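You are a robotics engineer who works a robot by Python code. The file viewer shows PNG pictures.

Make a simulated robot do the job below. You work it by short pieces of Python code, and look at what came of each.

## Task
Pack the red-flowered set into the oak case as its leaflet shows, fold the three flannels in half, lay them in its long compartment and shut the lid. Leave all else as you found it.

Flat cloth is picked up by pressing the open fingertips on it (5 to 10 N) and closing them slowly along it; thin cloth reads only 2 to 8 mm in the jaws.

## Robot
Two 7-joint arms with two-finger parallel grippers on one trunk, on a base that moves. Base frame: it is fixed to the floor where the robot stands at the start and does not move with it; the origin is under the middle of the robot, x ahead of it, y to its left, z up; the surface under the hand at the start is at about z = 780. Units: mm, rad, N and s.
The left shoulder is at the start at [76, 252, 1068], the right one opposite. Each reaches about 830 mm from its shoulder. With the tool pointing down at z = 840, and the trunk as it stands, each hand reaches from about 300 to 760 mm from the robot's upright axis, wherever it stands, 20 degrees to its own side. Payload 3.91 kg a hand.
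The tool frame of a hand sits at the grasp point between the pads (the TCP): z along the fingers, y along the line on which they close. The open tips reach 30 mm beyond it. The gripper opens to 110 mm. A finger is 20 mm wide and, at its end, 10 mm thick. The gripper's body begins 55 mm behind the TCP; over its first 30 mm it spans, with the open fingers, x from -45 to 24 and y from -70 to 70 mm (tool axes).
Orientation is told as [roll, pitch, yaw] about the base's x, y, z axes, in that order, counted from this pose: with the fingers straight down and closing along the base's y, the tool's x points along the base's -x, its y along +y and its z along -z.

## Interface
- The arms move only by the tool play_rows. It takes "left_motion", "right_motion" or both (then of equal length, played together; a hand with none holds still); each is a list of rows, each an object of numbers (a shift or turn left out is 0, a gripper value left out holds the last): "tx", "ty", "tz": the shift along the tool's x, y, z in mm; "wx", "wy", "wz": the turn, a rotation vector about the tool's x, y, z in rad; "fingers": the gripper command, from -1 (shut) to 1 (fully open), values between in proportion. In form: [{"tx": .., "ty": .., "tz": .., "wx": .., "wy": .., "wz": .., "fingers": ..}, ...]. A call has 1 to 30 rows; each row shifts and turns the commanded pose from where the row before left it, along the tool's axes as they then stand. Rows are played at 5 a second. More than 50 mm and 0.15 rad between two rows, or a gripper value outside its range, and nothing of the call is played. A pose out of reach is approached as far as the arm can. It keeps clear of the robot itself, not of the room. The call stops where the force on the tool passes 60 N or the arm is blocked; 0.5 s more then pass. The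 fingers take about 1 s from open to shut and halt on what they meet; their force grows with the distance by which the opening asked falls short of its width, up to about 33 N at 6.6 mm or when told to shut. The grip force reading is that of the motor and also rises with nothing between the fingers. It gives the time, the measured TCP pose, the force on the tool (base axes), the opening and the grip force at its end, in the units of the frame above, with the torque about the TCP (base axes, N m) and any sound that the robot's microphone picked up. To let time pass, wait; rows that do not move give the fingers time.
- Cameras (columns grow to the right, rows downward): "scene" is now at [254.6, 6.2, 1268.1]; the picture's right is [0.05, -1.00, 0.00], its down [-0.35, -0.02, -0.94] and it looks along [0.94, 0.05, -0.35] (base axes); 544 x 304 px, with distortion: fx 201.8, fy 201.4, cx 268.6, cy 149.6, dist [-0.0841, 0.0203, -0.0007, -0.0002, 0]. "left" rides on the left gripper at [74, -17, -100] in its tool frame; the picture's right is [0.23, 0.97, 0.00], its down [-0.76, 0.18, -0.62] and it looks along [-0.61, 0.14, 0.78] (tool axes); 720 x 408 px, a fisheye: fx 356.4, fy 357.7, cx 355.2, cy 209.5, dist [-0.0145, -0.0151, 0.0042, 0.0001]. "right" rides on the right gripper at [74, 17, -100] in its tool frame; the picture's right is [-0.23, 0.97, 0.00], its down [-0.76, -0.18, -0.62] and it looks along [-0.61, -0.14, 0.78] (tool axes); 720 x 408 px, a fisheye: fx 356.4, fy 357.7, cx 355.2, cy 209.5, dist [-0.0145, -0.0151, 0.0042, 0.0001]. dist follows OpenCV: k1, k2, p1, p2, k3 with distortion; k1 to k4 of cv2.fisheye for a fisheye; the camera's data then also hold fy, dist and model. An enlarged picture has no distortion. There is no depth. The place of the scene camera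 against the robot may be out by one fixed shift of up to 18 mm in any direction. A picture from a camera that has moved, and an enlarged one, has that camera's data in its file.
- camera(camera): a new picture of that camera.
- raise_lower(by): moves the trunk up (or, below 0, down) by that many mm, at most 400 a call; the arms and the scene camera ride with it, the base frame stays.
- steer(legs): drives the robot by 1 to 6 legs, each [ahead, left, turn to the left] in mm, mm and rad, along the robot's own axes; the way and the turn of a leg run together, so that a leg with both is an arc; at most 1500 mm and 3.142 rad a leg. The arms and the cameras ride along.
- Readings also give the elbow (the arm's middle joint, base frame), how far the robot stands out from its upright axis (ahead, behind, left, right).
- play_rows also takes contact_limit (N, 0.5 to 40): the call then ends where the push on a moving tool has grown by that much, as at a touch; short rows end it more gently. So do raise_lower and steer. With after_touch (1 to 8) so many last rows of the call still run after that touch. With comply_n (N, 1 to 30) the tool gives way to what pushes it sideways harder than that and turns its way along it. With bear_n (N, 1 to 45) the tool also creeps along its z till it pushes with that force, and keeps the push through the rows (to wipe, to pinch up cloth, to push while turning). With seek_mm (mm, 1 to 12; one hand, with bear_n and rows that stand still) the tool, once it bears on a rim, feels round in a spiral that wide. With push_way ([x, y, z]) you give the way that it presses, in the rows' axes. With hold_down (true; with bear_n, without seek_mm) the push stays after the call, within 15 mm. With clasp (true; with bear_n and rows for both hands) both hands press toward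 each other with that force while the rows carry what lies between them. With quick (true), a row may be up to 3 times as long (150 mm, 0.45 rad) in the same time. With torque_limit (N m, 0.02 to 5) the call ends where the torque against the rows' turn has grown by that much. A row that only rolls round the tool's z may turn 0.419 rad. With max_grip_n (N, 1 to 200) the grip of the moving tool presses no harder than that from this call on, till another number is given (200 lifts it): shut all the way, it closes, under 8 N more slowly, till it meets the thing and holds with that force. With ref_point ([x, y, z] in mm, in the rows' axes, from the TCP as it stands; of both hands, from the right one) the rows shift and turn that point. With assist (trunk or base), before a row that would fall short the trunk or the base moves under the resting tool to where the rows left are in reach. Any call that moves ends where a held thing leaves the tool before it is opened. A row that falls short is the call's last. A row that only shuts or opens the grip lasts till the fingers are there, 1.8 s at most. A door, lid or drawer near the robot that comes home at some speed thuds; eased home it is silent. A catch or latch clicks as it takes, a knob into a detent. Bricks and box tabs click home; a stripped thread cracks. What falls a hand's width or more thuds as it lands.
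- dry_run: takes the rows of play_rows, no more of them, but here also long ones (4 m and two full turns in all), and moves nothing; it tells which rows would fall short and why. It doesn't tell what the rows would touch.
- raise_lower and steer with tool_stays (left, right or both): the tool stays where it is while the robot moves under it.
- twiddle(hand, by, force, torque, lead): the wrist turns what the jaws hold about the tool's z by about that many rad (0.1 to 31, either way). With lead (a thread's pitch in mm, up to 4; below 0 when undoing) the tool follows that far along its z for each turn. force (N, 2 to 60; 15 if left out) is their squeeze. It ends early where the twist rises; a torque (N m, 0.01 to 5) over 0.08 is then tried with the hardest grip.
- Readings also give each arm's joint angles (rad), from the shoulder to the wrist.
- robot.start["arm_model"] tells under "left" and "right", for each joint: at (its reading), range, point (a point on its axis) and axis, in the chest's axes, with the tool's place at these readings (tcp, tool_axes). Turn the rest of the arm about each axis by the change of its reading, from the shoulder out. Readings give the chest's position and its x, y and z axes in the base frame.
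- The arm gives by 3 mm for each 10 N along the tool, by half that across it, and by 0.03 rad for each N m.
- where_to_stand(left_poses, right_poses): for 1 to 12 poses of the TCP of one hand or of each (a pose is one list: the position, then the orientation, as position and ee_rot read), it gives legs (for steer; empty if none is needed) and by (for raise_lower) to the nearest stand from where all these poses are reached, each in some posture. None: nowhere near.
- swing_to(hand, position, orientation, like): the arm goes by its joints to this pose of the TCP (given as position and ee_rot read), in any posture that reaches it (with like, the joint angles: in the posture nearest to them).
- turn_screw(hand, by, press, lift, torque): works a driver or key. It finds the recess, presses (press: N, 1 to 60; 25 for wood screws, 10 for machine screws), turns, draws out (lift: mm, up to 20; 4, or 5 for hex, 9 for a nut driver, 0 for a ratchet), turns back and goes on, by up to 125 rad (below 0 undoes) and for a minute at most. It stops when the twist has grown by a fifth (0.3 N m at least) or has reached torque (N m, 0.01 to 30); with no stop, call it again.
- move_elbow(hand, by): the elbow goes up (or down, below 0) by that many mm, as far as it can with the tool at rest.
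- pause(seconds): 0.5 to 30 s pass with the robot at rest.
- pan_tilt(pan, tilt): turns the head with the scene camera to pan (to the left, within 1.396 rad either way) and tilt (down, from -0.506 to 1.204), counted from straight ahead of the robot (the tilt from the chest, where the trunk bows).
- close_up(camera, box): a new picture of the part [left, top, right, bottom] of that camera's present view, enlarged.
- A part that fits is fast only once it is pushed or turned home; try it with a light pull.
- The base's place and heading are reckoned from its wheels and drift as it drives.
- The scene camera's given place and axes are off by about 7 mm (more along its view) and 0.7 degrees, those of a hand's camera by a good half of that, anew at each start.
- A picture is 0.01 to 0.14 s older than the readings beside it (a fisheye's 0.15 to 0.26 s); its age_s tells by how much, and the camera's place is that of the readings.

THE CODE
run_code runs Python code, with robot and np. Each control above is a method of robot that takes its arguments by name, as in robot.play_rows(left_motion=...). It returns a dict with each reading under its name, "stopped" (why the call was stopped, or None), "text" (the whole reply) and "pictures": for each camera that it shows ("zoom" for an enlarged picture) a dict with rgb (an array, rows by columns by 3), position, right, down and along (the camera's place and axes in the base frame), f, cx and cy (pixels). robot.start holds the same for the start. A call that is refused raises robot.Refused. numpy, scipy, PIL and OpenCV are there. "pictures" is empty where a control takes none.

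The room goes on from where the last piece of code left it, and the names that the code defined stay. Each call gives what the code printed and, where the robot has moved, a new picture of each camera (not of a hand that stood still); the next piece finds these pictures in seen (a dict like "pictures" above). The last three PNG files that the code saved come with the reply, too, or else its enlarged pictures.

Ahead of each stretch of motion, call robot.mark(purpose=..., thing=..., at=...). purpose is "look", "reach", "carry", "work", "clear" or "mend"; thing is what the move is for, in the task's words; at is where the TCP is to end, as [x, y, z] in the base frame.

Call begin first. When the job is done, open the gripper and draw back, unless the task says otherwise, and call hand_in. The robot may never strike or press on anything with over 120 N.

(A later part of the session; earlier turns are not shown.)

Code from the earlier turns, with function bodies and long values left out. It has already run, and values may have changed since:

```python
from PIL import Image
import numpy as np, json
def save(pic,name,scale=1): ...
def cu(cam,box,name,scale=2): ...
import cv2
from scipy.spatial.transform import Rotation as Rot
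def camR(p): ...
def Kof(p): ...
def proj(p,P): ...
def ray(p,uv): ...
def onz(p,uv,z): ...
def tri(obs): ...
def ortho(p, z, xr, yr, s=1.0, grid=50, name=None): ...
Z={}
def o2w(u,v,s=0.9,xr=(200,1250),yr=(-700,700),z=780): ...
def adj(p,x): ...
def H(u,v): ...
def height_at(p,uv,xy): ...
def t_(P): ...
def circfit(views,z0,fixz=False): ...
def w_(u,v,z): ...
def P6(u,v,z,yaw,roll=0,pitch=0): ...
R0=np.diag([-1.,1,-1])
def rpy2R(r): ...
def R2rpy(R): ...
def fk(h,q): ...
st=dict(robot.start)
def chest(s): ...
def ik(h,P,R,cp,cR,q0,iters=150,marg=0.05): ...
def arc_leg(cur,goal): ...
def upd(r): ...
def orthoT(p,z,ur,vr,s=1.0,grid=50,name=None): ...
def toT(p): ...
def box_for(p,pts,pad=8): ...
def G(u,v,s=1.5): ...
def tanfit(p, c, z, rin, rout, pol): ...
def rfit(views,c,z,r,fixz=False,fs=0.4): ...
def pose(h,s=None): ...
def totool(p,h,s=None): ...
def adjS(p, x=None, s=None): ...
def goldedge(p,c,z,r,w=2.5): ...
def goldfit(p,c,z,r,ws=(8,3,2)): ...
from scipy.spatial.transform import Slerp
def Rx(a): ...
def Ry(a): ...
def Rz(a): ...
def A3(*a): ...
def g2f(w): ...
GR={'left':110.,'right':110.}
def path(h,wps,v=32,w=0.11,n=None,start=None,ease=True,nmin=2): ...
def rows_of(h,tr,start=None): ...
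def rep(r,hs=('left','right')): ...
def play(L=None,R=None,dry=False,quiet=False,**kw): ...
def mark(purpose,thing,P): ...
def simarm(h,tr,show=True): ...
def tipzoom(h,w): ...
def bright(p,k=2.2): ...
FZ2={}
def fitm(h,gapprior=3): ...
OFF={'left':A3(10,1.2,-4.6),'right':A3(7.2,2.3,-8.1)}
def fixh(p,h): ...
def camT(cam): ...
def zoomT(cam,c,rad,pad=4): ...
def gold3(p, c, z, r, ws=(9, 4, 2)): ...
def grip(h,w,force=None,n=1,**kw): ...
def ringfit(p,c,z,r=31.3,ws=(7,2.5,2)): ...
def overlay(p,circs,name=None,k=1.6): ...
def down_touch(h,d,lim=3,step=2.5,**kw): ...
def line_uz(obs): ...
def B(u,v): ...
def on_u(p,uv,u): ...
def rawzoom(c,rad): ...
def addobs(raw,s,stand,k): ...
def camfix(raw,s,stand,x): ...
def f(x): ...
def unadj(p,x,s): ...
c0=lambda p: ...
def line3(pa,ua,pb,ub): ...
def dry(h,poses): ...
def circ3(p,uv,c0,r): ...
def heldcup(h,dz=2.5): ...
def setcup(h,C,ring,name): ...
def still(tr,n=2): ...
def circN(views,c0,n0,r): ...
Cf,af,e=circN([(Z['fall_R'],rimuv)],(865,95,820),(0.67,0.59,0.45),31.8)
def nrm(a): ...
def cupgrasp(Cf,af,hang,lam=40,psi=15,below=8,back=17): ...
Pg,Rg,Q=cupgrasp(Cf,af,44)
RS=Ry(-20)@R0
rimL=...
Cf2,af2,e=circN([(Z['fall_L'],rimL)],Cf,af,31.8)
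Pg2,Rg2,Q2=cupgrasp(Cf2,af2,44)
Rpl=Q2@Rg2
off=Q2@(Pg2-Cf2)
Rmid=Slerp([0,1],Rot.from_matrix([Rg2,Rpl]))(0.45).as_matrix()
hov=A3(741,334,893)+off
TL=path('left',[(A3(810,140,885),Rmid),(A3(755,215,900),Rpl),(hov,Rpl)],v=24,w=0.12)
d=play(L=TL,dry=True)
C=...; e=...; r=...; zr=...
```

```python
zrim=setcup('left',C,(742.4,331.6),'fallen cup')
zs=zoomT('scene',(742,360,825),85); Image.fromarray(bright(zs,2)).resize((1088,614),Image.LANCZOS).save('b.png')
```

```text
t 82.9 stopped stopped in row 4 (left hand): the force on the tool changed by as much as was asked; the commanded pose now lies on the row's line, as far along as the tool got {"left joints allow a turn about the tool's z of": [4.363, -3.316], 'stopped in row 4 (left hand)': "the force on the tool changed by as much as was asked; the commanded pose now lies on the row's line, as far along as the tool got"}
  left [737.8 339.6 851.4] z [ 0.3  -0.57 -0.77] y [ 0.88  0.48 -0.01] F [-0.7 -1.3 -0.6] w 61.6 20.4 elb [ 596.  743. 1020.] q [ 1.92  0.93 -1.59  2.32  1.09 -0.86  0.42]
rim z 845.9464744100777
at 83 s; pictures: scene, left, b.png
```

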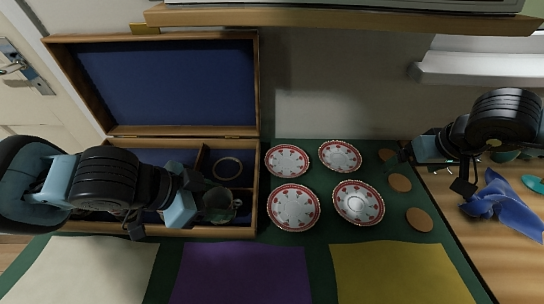

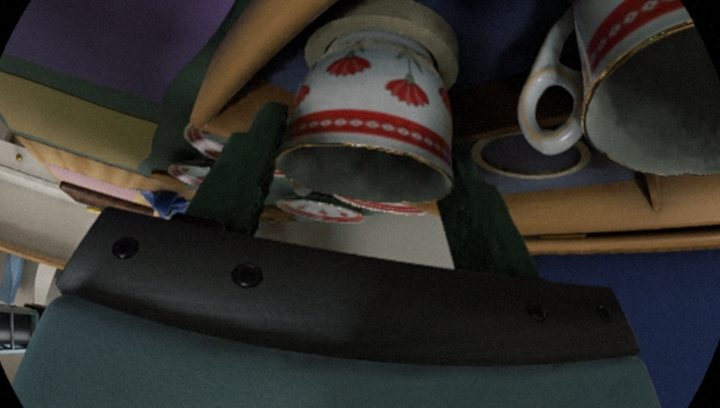

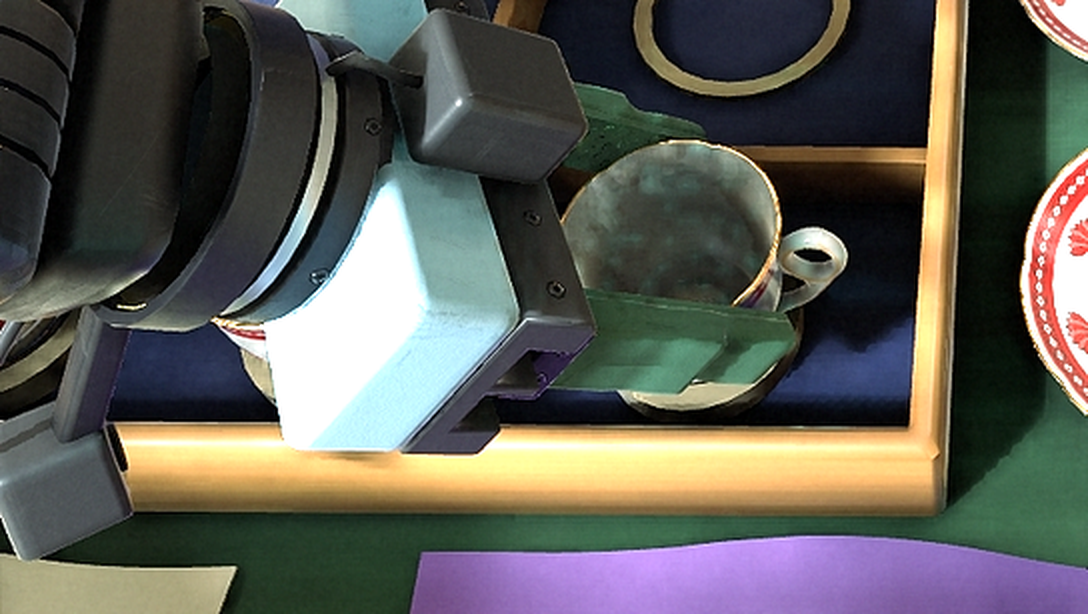

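```python
P,R=pose('left')
mark('clear','fallen cup',A3(660,660,930))
r=grip('left',68,n=2)
TL=path('left',[(P+A3(-3,6,38),R,68),(A3(700,480,925),Rx(15)@R,68),(A3(660,660,930),Rx(-10)@Rz(-70)@R0,60)],v=32,w=0.12)
Ph=A3(715,18,838)
TR=path('right',[(A3(745,-30,860),RS,110),(Ph,RS,110)],n=len(TL)-4)
d=play(TL,TR,dry=True)
if 'every row' in d['text']:
    mark('reach','front right saucer',Ph)
    r=play(TL,TR)
    z=zoomT('right',(767,18,790),70); c=gold3(z,(767,18),793,60.8); print(c,goldfit(z,(767,18),793,60.8)); Image.fromarray(overlay(z,[(c[0][0],c[0][1],60.8,c[0][2])],k=1.3)).save('a.png')
    zs=zoomT('scene',(742,500,825),220); Image.fromarray(bright(zs,1.6)).resize((1088,614),Image.LANCZOS).save('b.png')
```

```text
t 83.6 stopped None {'left_mean force': [-0.97, -1.27, -0.76], 'right_mean force': [0.08, 0.39, -0.16], "left joints allow a turn about the tool's z of": [4.363, -3.316]}
  left [737.8 339.4 851.4] z [ 0.3  -0.57 -0.77] y [ 0.88  0.48 -0.01] F [-0.1 -1.5 -0.8] w 67.6 0.2 elb [ 596.  743. 1020.] q [ 1.92  0.93 -1.59  2.32  1.09 -0.86  0.42]
DRY 15 every row is in reach
t 87.1 stopped None {"left joints allow a turn about the tool's z of": [2.269, -3.665], "right joints allow a turn about the tool's z of": [4.712, -1.571]}
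  left [659.4 660.7 929.1] z [ 0.01 -0.18 -0.98] y [ 0.94  0.34 -0.05] F [ 0.1 -0.  -0.3] w 60.8 0.0 elb [ 382.  826. 1073.] q [ 2.11  1.65 -1.39  2.19  1.82 -1.6  -0.67]
  right [715.2  17.7 837.7] z [ 0.34 -0.   -0.94] y [-0.  1. -0.] F [-0.5  0.3 -0.4] w 109.2 0.1 elb [ 592. -272. 1106.] q [ 2.38  0.98 -2.06  2.46 -2.06  1.27 -1.57]
(array([774.55,  14.98, 789.09]), np.float64(0.38), 117) (array([769.28,  15.59,  58.69, 793.  ]), np.float64(0.33), 117)
at 87 s; pictures: scene, right, left, a.png, b.png
```

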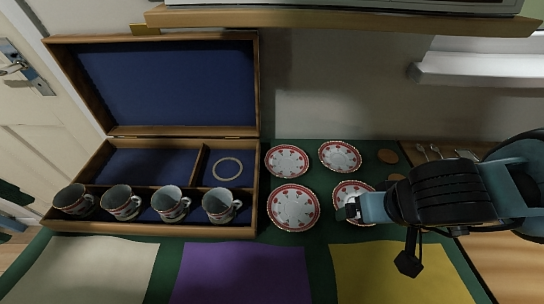

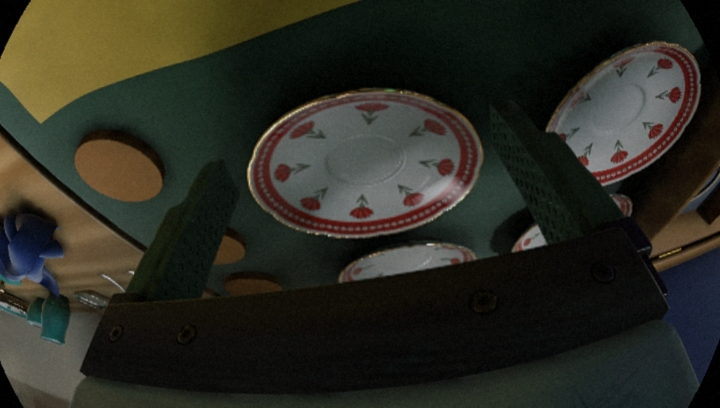

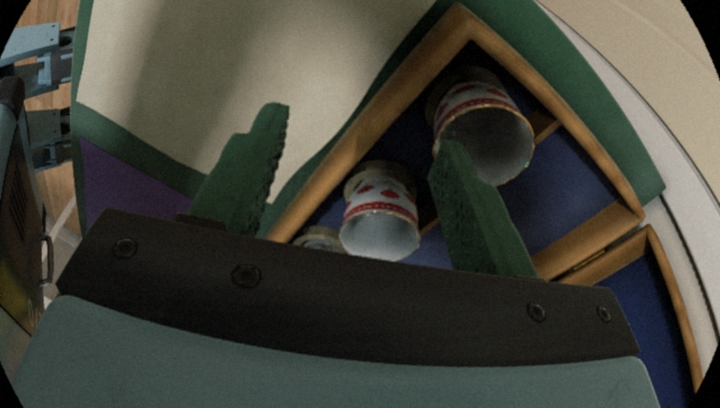

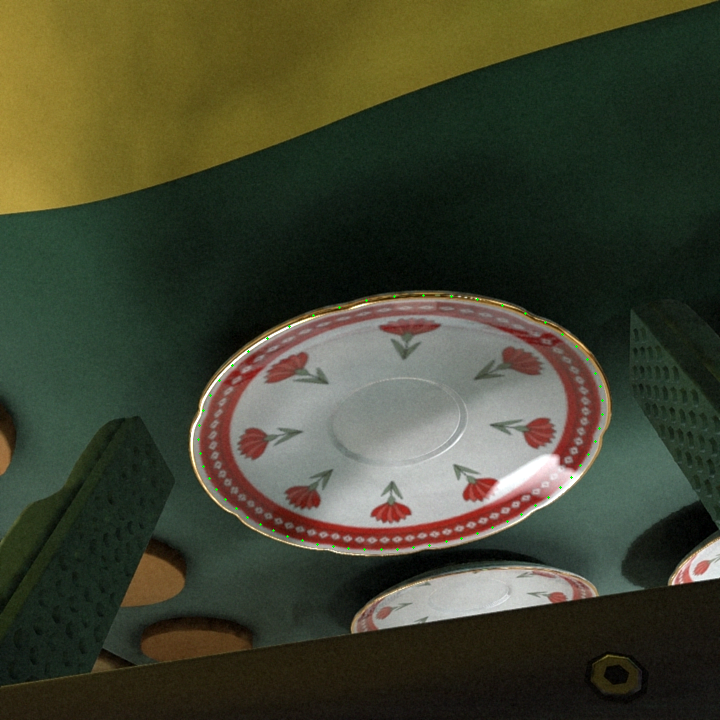

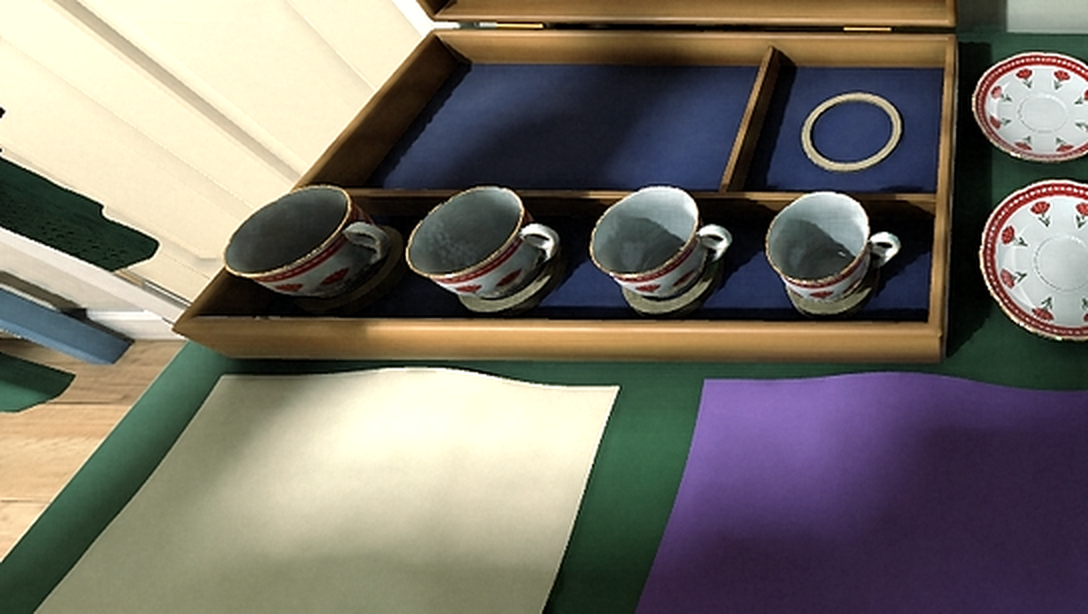

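```python
def radial(p,img,c,z,rin,rout,n=120,tilt=(0,0)):
    an=np.linspace(0,2*np.pi,n,endpoint=False); rs=np.arange(rin,rout,0.1)
    X=np.outer(np.cos(an),rs); Y=np.outer(np.sin(an),rs)
    P=np.stack([c[0]+X,c[1]+Y,z-X*np.tan(np.radians(tilt[0]))-Y*np.tan(np.radians(tilt[1]))],-1)
    uv=proj(p,P).astype('float32'); return uv,cv2.remap(img.astype('float32'),uv[...,0],uv[...,1],cv2.INTER_LINEAR),rs
def sil(p,c,z,r,w,tilt=(0,0)):
    g=cv2.GaussianBlur(np.asarray(p['rgb'],np.float32),(0,0),0.8); img=np.log(g[...,0]+8)
    uv,I,rs=radial(p,img,c,z,r-w,r+w,tilt=tilt); d=-np.gradient(cv2.GaussianBlur(I,(7,1),2),axis=1); k=d.argmax(1); s=d.max(1); ok=s>0.3*np.median(s)
    return uv[np.arange(len(k)),k][ok]
def redin(p,c,z,r,w,tilt=(0,0)):
    g=cv2.GaussianBlur(np.asarray(p['rgb'],np.float32),(0,0),0.8); img=(g[...,0]-g[...,1])/(g[...,0]+g[...,1]+20)
    uv,I,rs=radial(p,img,c,z,r-w,r+w,tilt=tilt); d=np.gradient(cv2.GaussianBlur(I,(7,1),2),axis=1); k=d.argmax(1); s=d.max(1); ok=s>0.3*np.median(s)
    return uv[np.arange(len(k)),k][ok]
def saucer_sil(p,c,z=793,r=61.2):
    x=np.array([c[0],c[1],r,z])
    for w in(8,4,2.5): e=sil(p,x[:2],z,x[2],w); x,m=rfit([(p,e)],x[:2],z,x[2],True)
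    return x,m,e
x,m,e=saucer_sil(z,(769,16)); print(x,m); print(circ3(z,e,A3(x[0],x[1],793),61.2))
for nm,pp,c in[('Rtop',zr if False else Z['R_cupsF'],(766,20))]:
    x2,m2,e2=saucer_sil(pp,c); print(nm,x2,m2)
for r0 in (50,):
    y=x.copy(); y[2]=50.5; y[3]=788
    for w in(3,2): e3=redin(z,y[:2],788,y[2],w); y,m3=rfit([(z,e3)],y[:2],788,y[2],True)
    print('red inner',y,m3)
    for zz in (786,787,788,789,790): print(zz,rfit([(z,e3)],y[:2],zz,y[2],True))
P=onz(z,e,793); rr=np.linalg.norm(P[:,:2]-x[:2],axis=1); an=np.degrees(np.arctan2(P[:,1]-x[1],P[:,0]-x[0]))
print(np.c_[an,rr][::3].T.round(1))
Image.fromarray(overlay(z,[x,y],k=1.3)).save('a.png')
```

```text
[771.18  15.    61.88 793.  ] 0.2
(array([769.92,  15.15, 793.82]), array([-0.26,  0.03]), np.float64(0.18))
Rtop [765.85  20.11  61.21 793.  ] 0.16
red inner [770.35  15.18  50.52 788.  ] 0.19
786 (array([772.94,  14.88,  51.41, 786.  ]), np.float64(0.19))
787 (array([771.65,  15.03,  50.97, 787.  ]), np.float64(0.19))
788 (array([770.35,  15.18,  50.52, 788.  ]), np.float64(0.19))
789 (array([769.05,  15.33,  50.08, 789.  ]), np.float64(0.19))
790 (array([767.76,  15.48,  49.64, 790.  ]), np.float64(0.18))
[[  -0.     9.    18.    27.    36.    45.    54.    63.    72.    81.    90.    99.   108.   117.   126.   135.   144.   153.   162.   171.  -180.  -171.
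  -162.  -153.  -144.  -135.  -126.  -117.  -108.   -99.   -90.   -81.   -72.   -63.   -54.   -45.   -36.   -27.   -18.    -9. ]
 [  60.8   62.5   62.4   62.    61.5   61.1   61.9   61.8   62.1   61.2   61.9   61.7   61.5   62.    61.9   61.8   61.9   62.1   62.1   62.1   61.5   62.1
    62.2   62.1   62.    61.5   60.6   61.5   61.8   61.9   61.9   61.5   61.6   62.    62.    61.7   60.8   62.1   62.5   62.2]]
at 87 s; pictures: a.png
```

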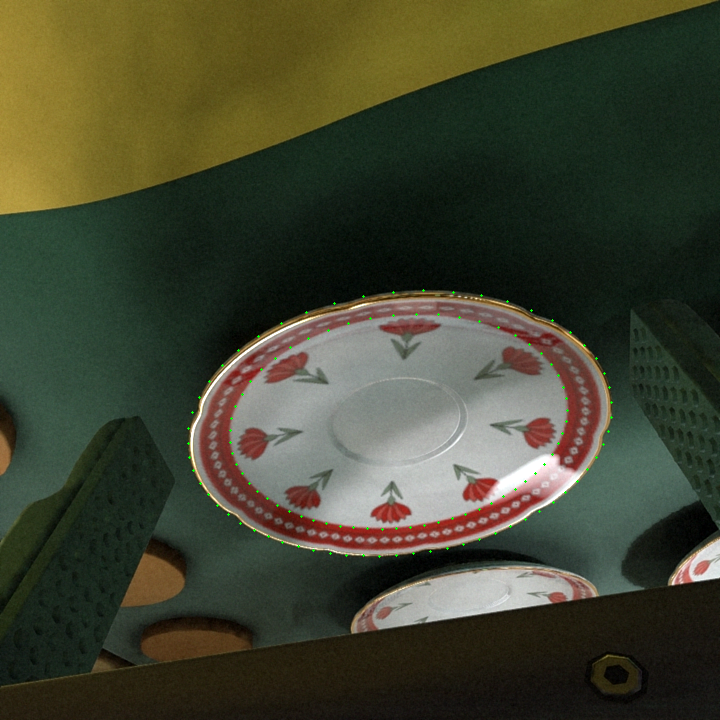

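```python
SC=A3(770,15.15,793.8)
mark('reach','front right saucer',A3(731,15.15,810))
r=play(R=path('right',[(A3(720,15.15,815),RS)],v=12),quiet=True)
r=down_touch('right',14,lim=3,step=2)
P,R=pose('right'); print('lowest corners',[ (P+R@A3(10,y,30)).round(1) for y in(-60,60)])
```

```text
t 89.6 stopped stopped in row 5 (right hand): the force on the tool changed by as much as was asked; the commanded pose now lies on the row's line, as far along as the tool got {"right joints allow a turn about the tool's z of": [5.236, -1.571], 'stopped in row 5 (right hand)': "the force on the tool changed by as much as was asked; the commanded pose now lies on the row's line, as far along as the tool got"}
  right [720.5  15.6 809.8] z [ 0.34 -0.   -0.94] y [-0.  1. -0.] F [-0.5  0.8 -0.2] w 109.2 0.0 elb [ 598. -268. 1094.] q [ 2.33  0.96 -2.11  2.42 -2.14  1.23 -1.55]
lowest corners [array([721.3, -44.4, 778.3]), array([721.1,  75.6, 778.1])]
at 90 s; pictures: scene, right
```

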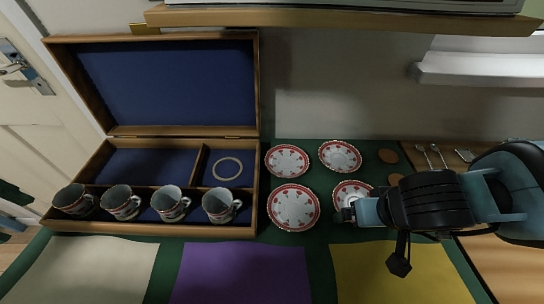

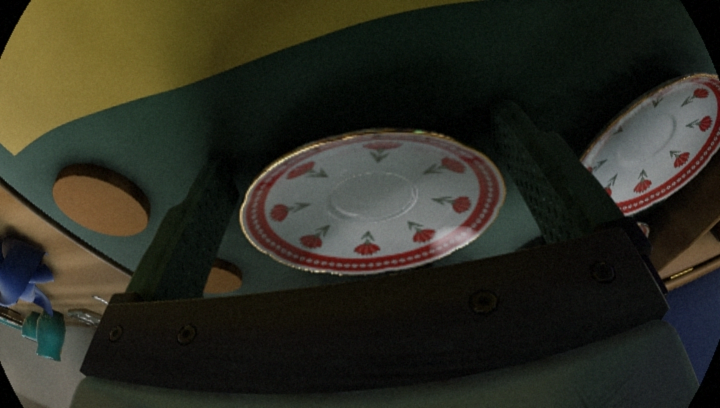

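```python
r=play(R=still(path('right',[(A3(723,15.2,811.5),RS),(A3(729,15.2,811.5),RS)],v=4),1))
def saucer_now(h,c,tilt=(0,0),name=None):
    z=zoomT(h,c,68); c=np.array(c,float); C=c-A3(0,0,4.6); t=tilt
    for w in(5,2.5,1.5): e=redin(z,C[:2],C[2],50.0,w,t); C,t,m=circ3(z,e,C,50.0)
    n=nrm([np.radians(t[0]),np.radians(t[1]),1]); Cr=C+4.6*n
    print('saucer',Cr.round(2),'tilt',t.round(2),m,len(e))
    if name:
        im=bright(z,1.4)
        for u,v in e: cv2.circle(im,(int(u),int(v)),1,(0,255,0),-1)
        Image.fromarray(im).save(name)
    return Cr,t
c1,t1=saucer_now('right',SC+A3(2,0,0),name='a.png')
r=grip('right',101,20,n=3)
c2,t2=saucer_now('right',c1,name='b.png')
```

```text
t 90.8 stopped None {"right joints allow a turn about the tool's z of": [5.236, -1.571]}
  right [728.   15.  811.4] z [ 0.35  0.   -0.94] y [0.01 1.   0.  ] F [-0.2  0.5 -0.8] w 109.2 0.1 elb [ 597. -268. 1094.] q [ 2.33  0.96 -2.1   2.4  -2.14  1.22 -1.56]
saucer [769.91  14.13 794.49] tilt [ 0.35 -0.01] 0.08 113
t 91.7 stopped None {'left_mean force': [0.2, -0.24, -0.25], 'right_mean force': [0.23, 0.19, -0.49], "right joints allow a turn about the tool's z of": [5.236, -1.571]}
  right [728.2  15.1 811.4] z [ 0.35 -0.   -0.94] y [0.01 1.   0.  ] F [ 0.2  0.5 -0.5] w 108.0 18.7 elb [ 598. -268. 1094.] q [ 2.33  0.96 -2.1   2.4  -2.14  1.22 -1.56]
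saucer [770.13  14.21 794.42] tilt [ 0.39 -0.14] 0.09 113
at 92 s; pictures: scene, right, a.png, b.png
```

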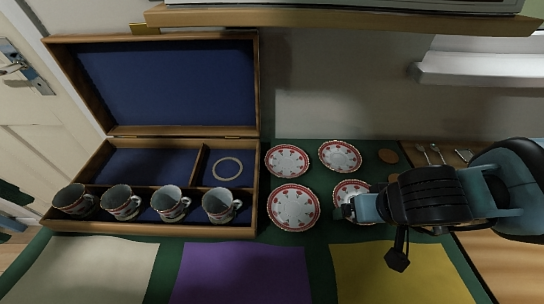

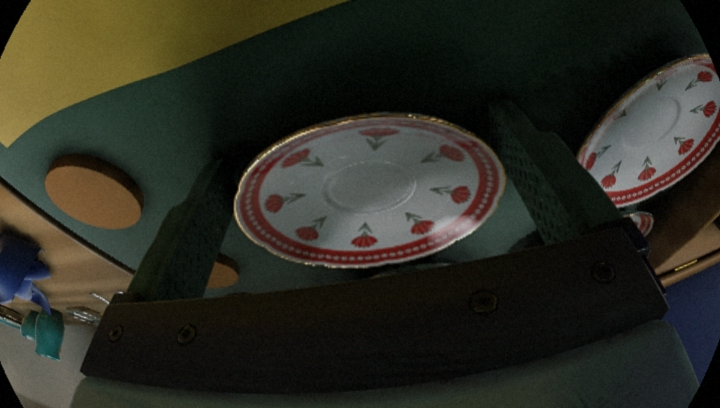

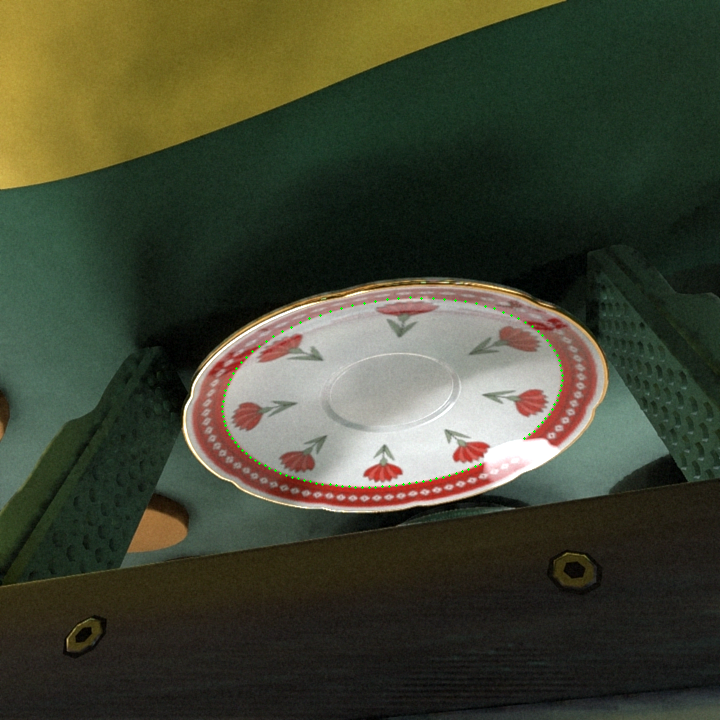

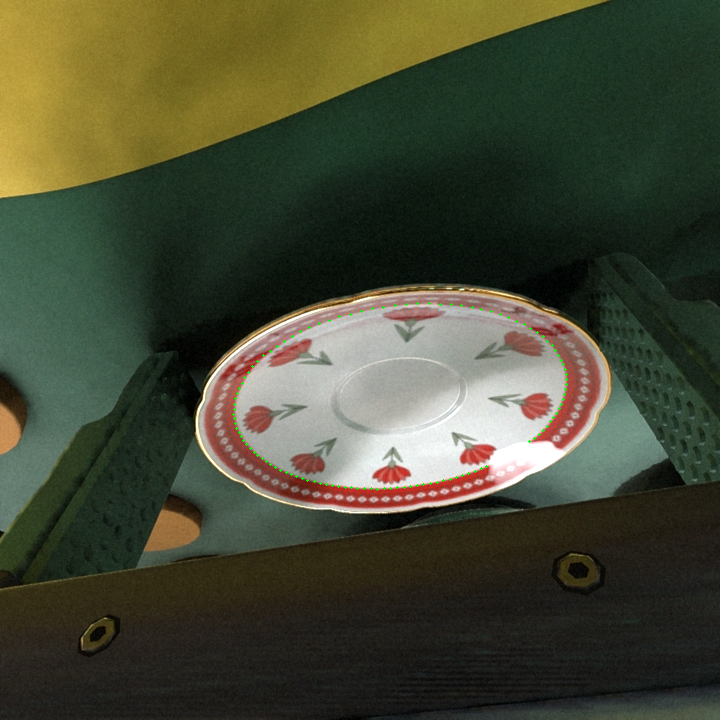

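```python
P,R=pose('right'); rel0=R.T@(c2-P); print(rel0)
mark('carry','first saucer',A3(829,337,822))
r=play(R=still(path('right',[(P+A3(0,0,12),R)],v=5),2))
P1,R1=pose('right'); c3,t3=saucer_now('right',c2+A3(0,0,9),(3,0),name='a.png'); print(R1.T@(c3-P1))
zs=zoomT('scene',(770,15,800),80); save(zs,'b.png',2)
```

```text
[-33.46  -0.7   30.47]
t 92.9 stopped None {'left_mean force': [0.19, -0.21, -0.26], 'right_mean force': [-0.13, 0.61, -0.65], "right joints allow a turn about the tool's z of": [4.712, -1.571]}
  right [728.4  15.1 823.7] z [ 0.35  0.   -0.94] y [0.01 1.   0.  ] F [-0.2  0.5 -0.9] w 106.0 18.7 elb [ 594. -270. 1100.] q [ 2.35  0.97 -2.08  2.41 -2.1   1.24 -1.58]
saucer [771.5   14.38 801.26] tilt [3.86 0.79] 0.6 73
[-32.65  -0.57  35.99]
at 93 s; pictures: scene, right, a.png, b.png
```

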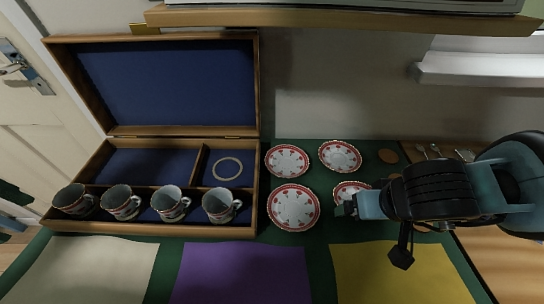

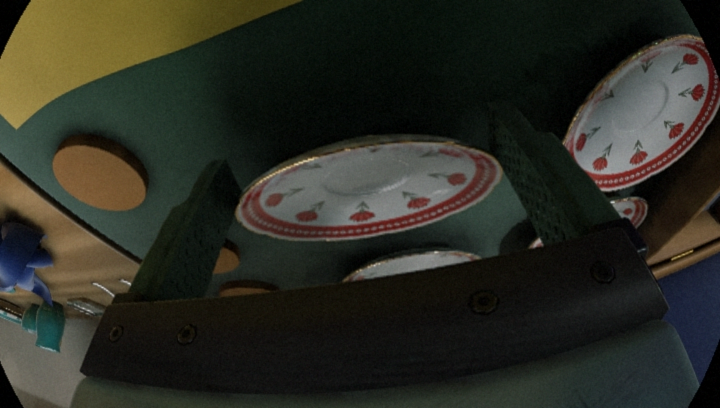

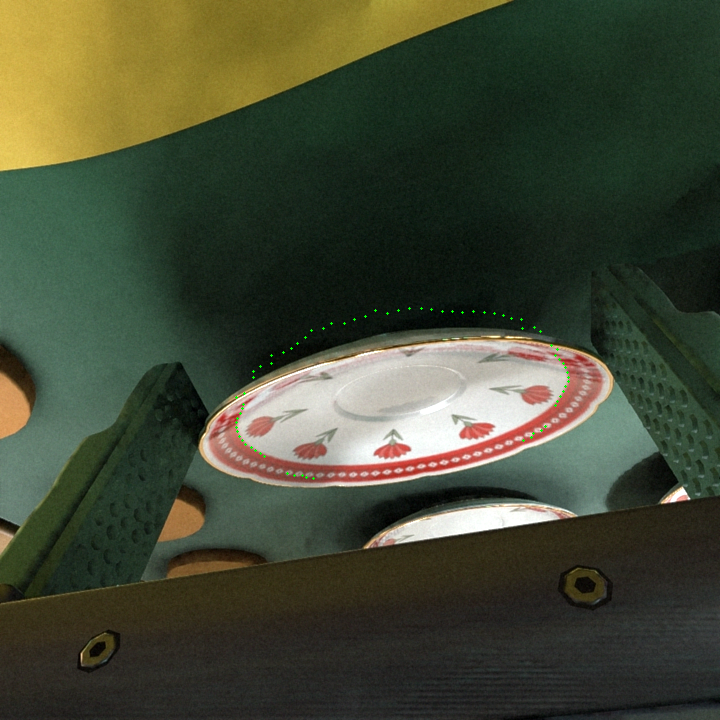

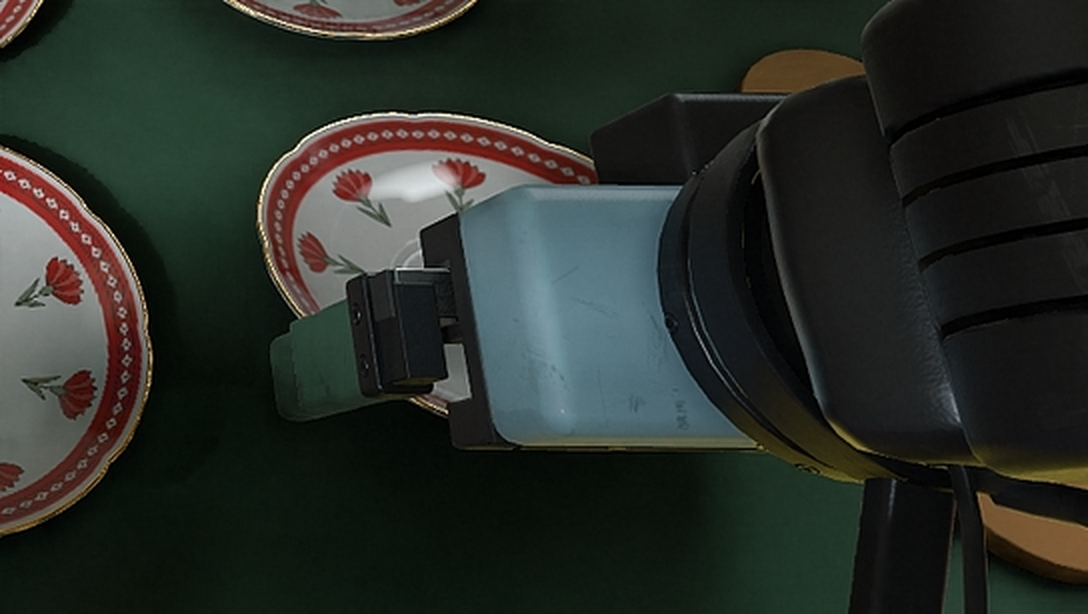

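```python
Rr=Rx(20)@Rz(-90)@R0; Rl=Rx(-20)@Rz(-90)@R0
def pairposes(c,d=54.4): c=np.array(c,float); return c+A3(0,d,17.5),c+A3(0,-d,17.5)
def dry2(Ls,Rs):
    r=robot.dry_run(left_motion=rows_of('left',[(p,R,GR['left']) for p,R in Ls]),right_motion=rows_of('right',[(p,R,GR['right']) for p,R in Rs])); print('DRY',r['text'])
cs=[(770,15,830),(770,15,794),(770,15,850),(820,170,850),(871,337,850),(871,337,803),(871,337,865)]
Ls=[(A3(740,300,910),Rl)]+[(pairposes(c)[0],Rl) for c in cs]; Rs=[(A3(750,-30,850),Rr)]+[(pairposes(c)[1],Rr) for c in cs]
dry2(Ls,Rs)
for h,S in(('left',Ls),('right',Rs)):
    for (p,_),(q,e,er,pts) in zip(S,simarm(h,[(p,R,0) for p,R in S],False)): print(h,p.round(),round(e,1),q,'elb',pts[3].round(),'wr',pts[5].round())
# forearm size from the picture taken at t=10 s
sp=camT('scene'); W=A3(773,251,1072); E=A3(708,551,1039); ax=nrm(E-W)
print('wrist px',proj(sp,W))
for uv in[(186,55),(203,149),(160,63),(165,152),(256,61),(250,126)]:
    d=ray(sp,uv)[0]; n=nrm(np.cross(d,ax)); dist=abs((sp['position']-W)@n)
    t=np.linalg.lstsq(np.c_[ax,-d],sp['position']-W,rcond=None)[0]; print(uv,'along',t[0].round(),'radius',dist.round())
# finger thickness
pt=FZ2['right'][1]
for uv in[(1043-720,250),(1110-720,232),(1230-720,228),(1385-720,430),(1438-720,436)]:
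    d=ray(pt,uv)[0]; t=(7.2+9.7-pt['position'][0])/d[0]; print(pt['position']+t*d-OFF['right']-A3(0,43.6,0))
```

```text
DRY every row is in reach
left [740. 300. 910.] 0.0 [ 2.09  0.62 -1.45  2.06  1.63 -1.32 -0.15] elb [ 667.  663. 1058.] wr [ 740.  365. 1088.]
left [770.  69. 848.] 0.3 [ 2.01 -0.08 -1.56  1.39  1.49 -1.23 -0.11] elb [ 708.  437. 1029.] wr [ 770.  135. 1026.]
left [770.  69. 812.] 0.0 [ 1.96 -0.09 -1.6   1.37  1.45 -1.18 -0.13] elb [ 705.  436. 1009.] wr [770. 134. 990.]
left [770.  69. 868.] 0.0 [ 2.04 -0.08 -1.53  1.4   1.51 -1.25 -0.11] elb [ 709.  437. 1039.] wr [ 770.  134. 1046.]
left [820. 224. 868.] 0.1 [ 2.03  0.33 -1.5   1.63  1.58 -1.28 -0.31] elb [ 703.  575. 1036.] wr [ 820.  290. 1046.]
left [871. 391. 868.] 0.1 [ 2.01  0.67 -1.46  1.59  1.7  -1.34 -0.69] elb [ 656.  678. 1036.] wr [ 871.  456. 1046.]
left [871. 391. 820.] 0.0 [ 1.94  0.67 -1.49  1.57  1.65 -1.26 -0.72] elb [ 655.  676. 1015.] wr [871. 456. 999.]
left [871. 391. 882.] 0.0 [ 2.03  0.67 -1.44  1.59  1.71 -1.36 -0.69] elb [ 657.  678. 1043.] wr [ 871.  456. 1061.]
right [750. -30. 850.] 0.0 [ 2.31  1.19 -1.91  2.08 -1.35  1.13 -0.76] elb [ 536. -310. 1084.] wr [ 750.  -95. 1029.]
right [770. -39. 848.] 0.0 [ 2.3   1.17 -1.9   1.99 -1.32  1.14 -0.83] elb [ 543. -306. 1083.] wr [ 770. -104. 1026.]
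right [770. -39. 812.] 0.0 [ 2.23  1.15 -1.94  1.97 -1.37  1.06 -0.84] elb [ 549. -303. 1073.] wr [ 770. -104.  990.]
right [770. -39. 868.] 0.0 [ 2.34  1.17 -1.88  2.   -1.29  1.18 -0.82] elb [ 541. -307. 1089.] wr [ 770. -104. 1046.]
right [820. 116. 868.] 0.1 [ 2.3   0.71 -1.85  1.82 -1.31  1.07 -0.54] elb [ 656. -204. 1104.] wr [ 820.   51. 1046.]
right [871. 283. 868.] 0.0 [ 2.23  0.19 -1.79  1.34 -1.26  1.08 -0.49] elb [ 716.  -45. 1095.] wr [ 871.  218. 1046.]
right [871. 283. 820.] 0.0 [ 2.16  0.18 -1.83  1.32 -1.3   1.02 -0.5 ] elb [ 718.  -41. 1070.] wr [871. 218. 999.]
right [871. 283. 882.] 0.1 [ 2.26  0.2  -1.78  1.35 -1.24  1.11 -0.49] elb [ 715.  -46. 1103.] wr [ 871.  218. 1061.]
wrist px [255.01  91.34]
(186, 55) along 73.0 radius 59.0
(203, 149) along 84.0 radius 60.0
(160, 63) along 105.0 radius 56.0
(165, 152) along 134.0 radius 53.0
(256, 61) along -9.0 radius 37.0
(250, 126) along 16.0 radius 44.0
[ 9.7   0.86 30.4 ]
[ 9.7   4.6  30.83]
[ 9.7 10.2 28.1]
[9.7  9.6  3.87]
[ 9.7  11.39  2.42]
at 93 s; pictures: scene
```

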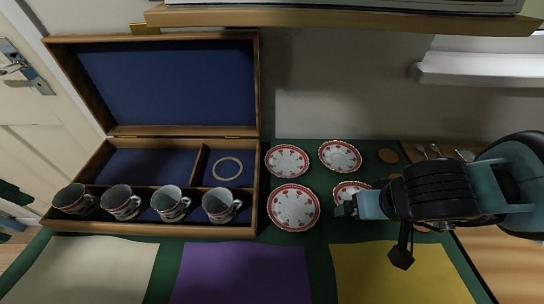

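```python
P,R=pose('right')
mark('mend','first saucer',A3(728.4,15,811.5))
r=play(R=path('right',[(A3(728.2,15.1,811.5),R)],v=5),quiet=True)
r=grip('right',110,n=2)
PL,PR=pairposes((771,15,823))
TR=path('right',[(A3(720,15,822),R,110),(A3(728,5,843),Rz(-15)@R,110),(PR,Rr,110)],v=25,w=0.13)
TL=path('left',[(A3(720,420,915),Rl,90),(A3(760,200,885),Rl,110),(PL,Rl,110)],v=36)
n=max(len(TL),len(TR)); print(len(TL),len(TR))
d=play(TL,TR,dry=True)
if 'every row' in d['text']:
    mark('reach','first saucer',PR)
    r=play(still(TL),TR)
    cR,tR=saucer_now('right',(771,15,794),name='a.png'); cL,tL=saucer_now('left',(771,17,794),name='b.png')
```

```text
t 94.8 stopped None {'left_mean force': [0.22, -0.22, -0.23], 'right_mean force': [-0.07, 0.16, -0.12], "right joints allow a turn about the tool's z of": [5.236, -1.571]}
  right [728.1  15.4 811.2] z [ 0.35  0.   -0.94] y [0.01 1.   0.  ] F [0.  0.2 0. ] w 110.0 0.0 elb [ 597. -269. 1093.] q [ 2.32  0.96 -2.09  2.4  -2.14  1.22 -1.56]
22 18
DRY 22 every row is in reach
t 99.7 stopped None {'left_mean force': [0.12, -0.67, -0.56], 'right_mean force': [0.16, 0.17, 0.08], "left joints allow a turn about the tool's z of": [2.793, -3.142], "right joints allow a turn about the tool's z of": [3.84, -2.094]}
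  left [771.1  69.6 840.5] z [ 0.   -0.34 -0.94] y [ 1.  0. -0.] F [ 0.1 -0.3 -0.6] w 110.0 0.1 elb [ 708.  437. 1023.] q [ 2.   -0.08 -1.56  1.39  1.48 -1.22 -0.12]
  right [771.8 -40.  840.1] z [-0.    0.34 -0.94] y [1. 0. 0.] F [0.  0.1 0.1] w 110.0 0.2 elb [ 546. -305. 1081.] q [ 2.28  1.16 -1.91  1.98 -1.33  1.12 -0.83]
saucer [771.04  14.32 794.32] tilt [-1.31 -0.5 ] 0.03 109
saucer [772.52  20.37 794.89] tilt [-0.07 -0.15] 0.08 117
at 100 s; pictures: scene, right, left, a.png, b.png
```

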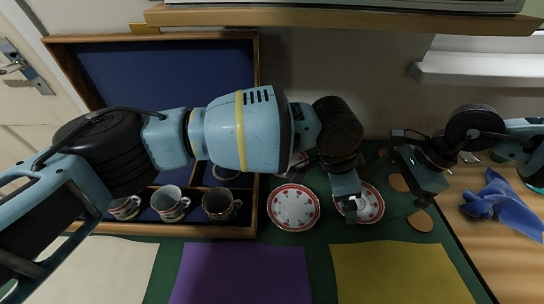

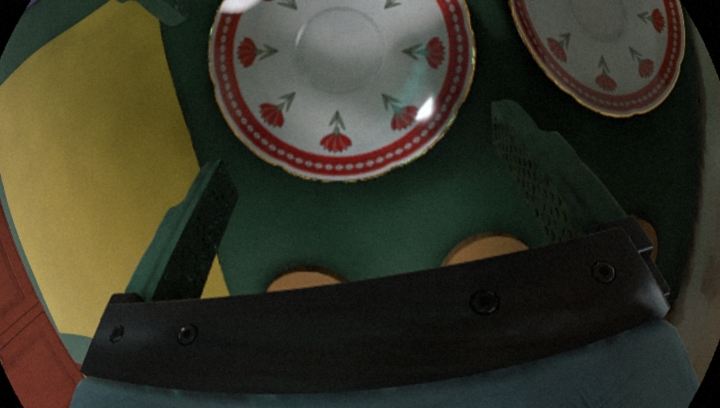

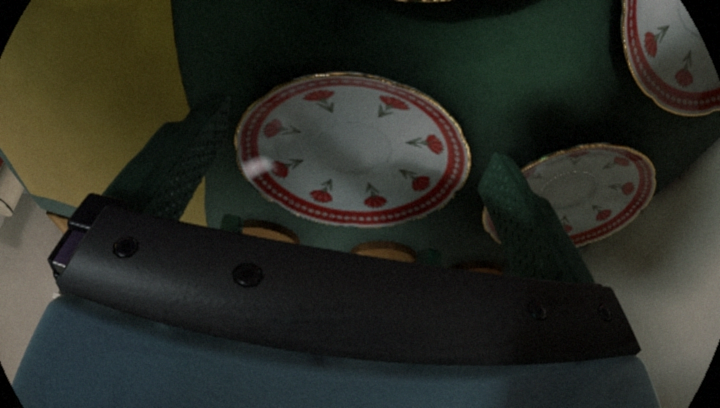

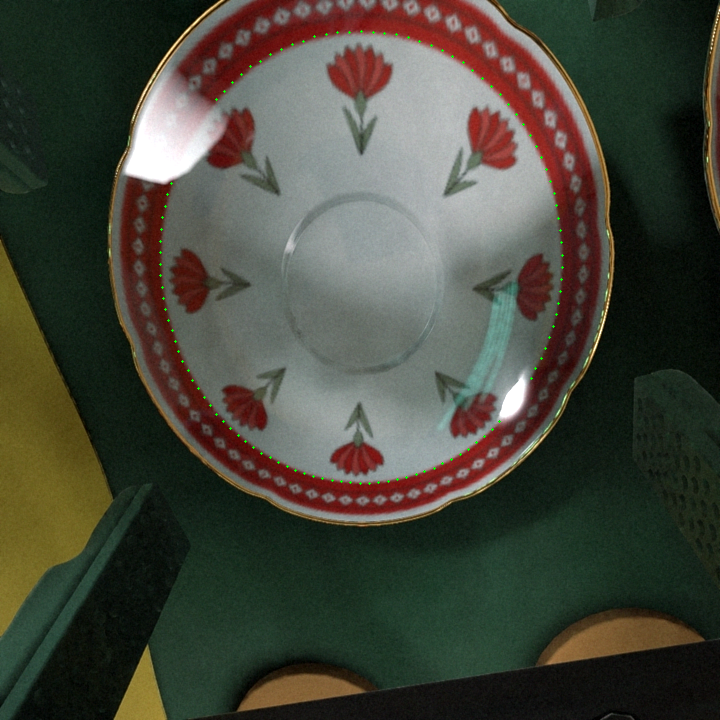

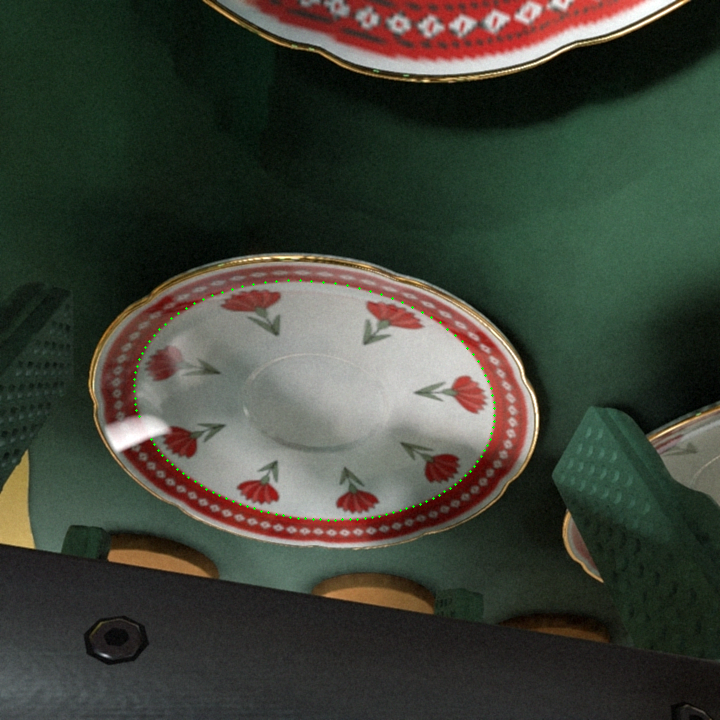

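```python
def grip2(wl,wr,force=None,n=2):
    k={'max_grip_n':force} if force else {}
    r=upd(robot.play_rows(left_motion=[{'fingers':g2f(wl)}]+[{'tx':0.}]*(n-1),right_motion=[{'fingers':g2f(wr)}]+[{'tx':0.}]*(n-1),**k)); GR['left']=wl; GR['right']=wr; rep(r); return r
PL=pairposes(cL)[0]; PR=pairposes(cR)[1]
mark('reach','first saucer',PR)
TL=path('left',[(PL+A3(0,0,14),Rl),(PL,Rl)],n=6); TR=path('right',[(PR+A3(0,0,14),Rr),(PR,Rr)],n=6)
r=play(TL,TR,contact_limit=5)
if not r['stopped']:
    r=grip2(86,86,15,n=3)
    cR2,tR=saucer_now('right',cR,name='a.png'); cL2,tL=saucer_now('left',cL,name='b.png')
```

```text
t 101.5 stopped None {"left joints allow a turn about the tool's z of": [2.793, -3.142], "right joints allow a turn about the tool's z of": [3.84, -2.094]}
  left [772.2  75.  811.9] z [ 0.   -0.34 -0.94] y [ 1.  0. -0.] F [ 0.4 -0.8 -0.7] w 110.0 0.1 elb [ 706.  441. 1011.] q [ 1.96 -0.07 -1.6   1.38  1.46 -1.17 -0.13]
  right [770.6 -39.7 812.2] z [-0.    0.34 -0.94] y [1. 0. 0.] F [ 0.2  0.3 -0.3] w 110.0 0.1 elb [ 549. -303. 1072.] q [ 2.22  1.15 -1.92  1.97 -1.37  1.06 -0.84]
t 104.0 stopped None {'left_mean force': [1.09, 2.66, -0.56], 'right_mean force': [-0.78, -3.03, -0.32], "left joints allow a turn about the tool's z of": [2.793, -3.142], "right joints allow a turn about the tool's z of": [3.84, -2.094]}
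  left [772.4  77.2 812. ] z [-0.   -0.33 -0.94] y [ 1. -0. -0.] F [-1.1  6.5 -0.2] w 87.2 6.2 elb [ 706.  441. 1012.] q [ 1.96 -0.07 -1.6   1.38  1.46 -1.18 -0.13]
  right [770.6 -42.3 811.9] z [ 0.    0.34 -0.94] y [ 1. -0.  0.] F [ 1.2 -6.8 -0.6] w 87.2 6.7 elb [ 548. -304. 1072.] q [ 2.22  1.15 -1.92  1.97 -1.38  1.07 -0.84]
saucer [770.99  14.03 795.06] tilt [-0.56 -1.06] 0.02 108
saucer [772.73  20.69 795.46] tilt [ 0.02 -0.67] 0.08 93
at 104 s; pictures: scene, right, left, a.png, b.png
```

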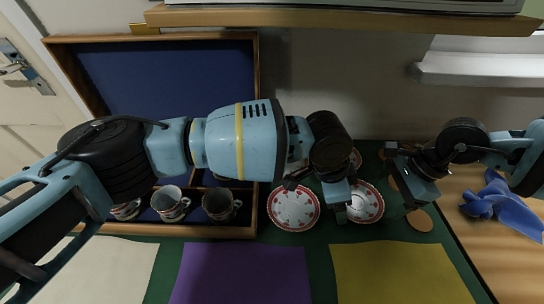

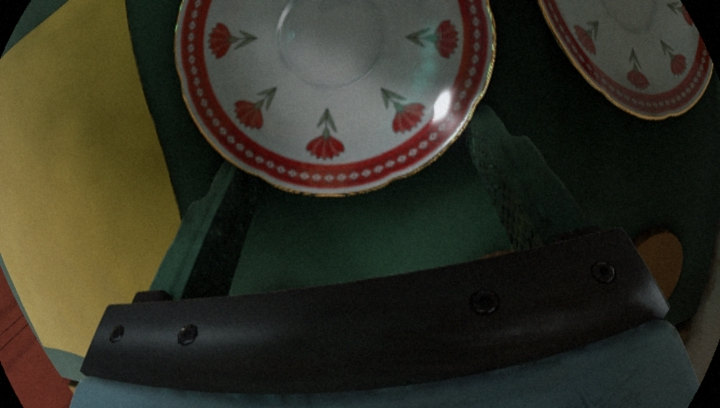

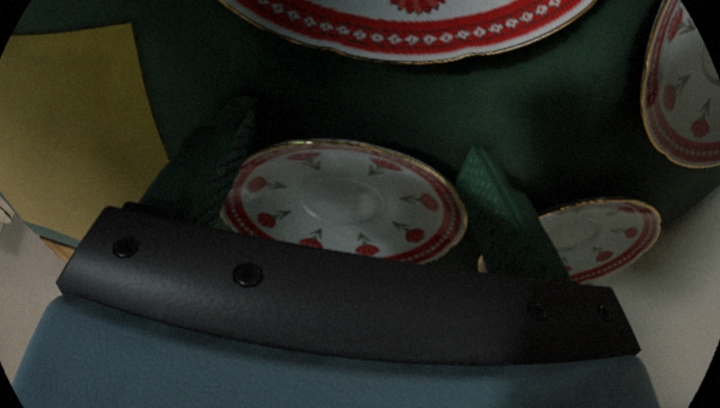

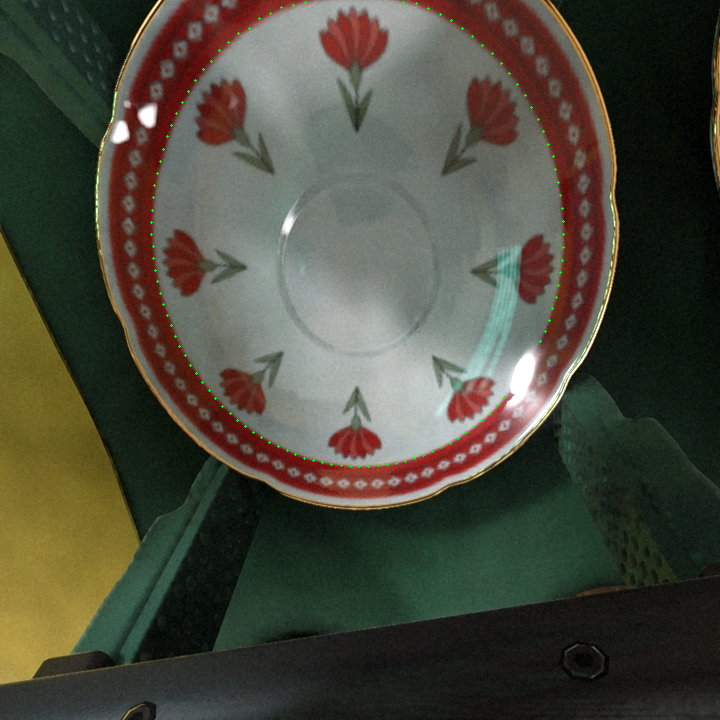

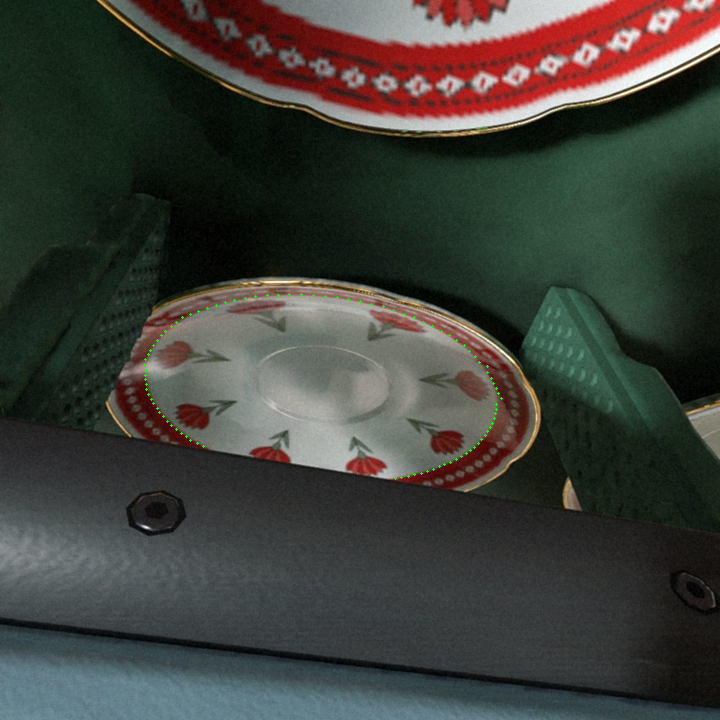

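```python
def pair_move(wps,v=24,dl=(0,0,0),dr=(0,0,0),wl=None,wr=None,hold=0,**kw):
    """wps: shifts from the present place, common to both hands; dl, dr: extra shifts spread along the way"""
    base=path('right',[(pose('right')[0]+np.array(w,float),) for w in wps],v=v); n=len(base); P0=pose('right')[0]
    d=np.array([b[0]-P0 for b in base]); s=np.cumsum(np.linalg.norm(np.diff(np.vstack([[0,0,0],d]),axis=0),axis=1)); s=s/s[-1] if s[-1]>0 else np.linspace(0,1,n)
    T={}
    for h,e,w in(('left',dl,wl),('right',dr,wr)):
        P,R=pose(h); T[h]=still([(P+d[i]+s[i]*np.array(e,float),R,GR[h] if w is None else w) for i in range(n)],hold)
    return play(T['left'],T['right'],**kw)
def relsaucer(h,c): P,R=pose(h); return R.T@(c-P)
relR=relsaucer('right',cR2); relL=relsaucer('left',cL2)
mark('carry','first saucer',A3(871,282,821))
r=pair_move([(0,0,0.01)],dl=(0,-2.5,0),dr=(0,2.5,0),wl=82,wr=82,hold=1,quiet=True)
r=pair_move([(0,0,20)],v=8,hold=1)
def heldsaucer(names=(None,None)):
    out=[]
    for h,rel,nm in(('right',relR,names[0]),('left',relL,names[1])):
        P,R=pose(h); c,t=saucer_now(h,P+R@rel,name=nm); print('  ',h,'slip',(R.T@(c-P)-rel).round(1)); out.append((c,t))
    return out
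o=heldsaucer(('a.png','b.png'))
```

```text
t 106.3 stopped None {"left joints allow a turn about the tool's z of": [2.793, -3.142], "right joints allow a turn about the tool's z of": [3.84, -2.094]}
  left [773.2  76.5 831.4] z [-0.01 -0.33 -0.94] y [ 1.   -0.   -0.01] F [-1.5 10.6 -1. ] w 83.2 9.8 elb [ 708.  440. 1021.] q [ 1.99 -0.07 -1.57  1.38  1.48 -1.22 -0.13]
  right [771.5 -41.7 831.6] z [ 0.01  0.33 -0.94] y [ 1.   -0.01  0.01] F [  1.3 -11.   -0.7] w 89.6 14.0 elb [ 545. -305. 1077.] q [ 2.25  1.16 -1.9   1.99 -1.36  1.11 -0.82]
saucer [771.87  11.95 815.98] tilt [-0.2   0.81] 0.08 116
   right slip [-1.9 -0.3 -2.2]
saucer [773.17  18.48 816.85] tilt [0.66 1.26] 0.08 85
   left slip [-2.2 -0.4 -1.6]
at 106 s; pictures: scene, right, left, a.png, b.png
```

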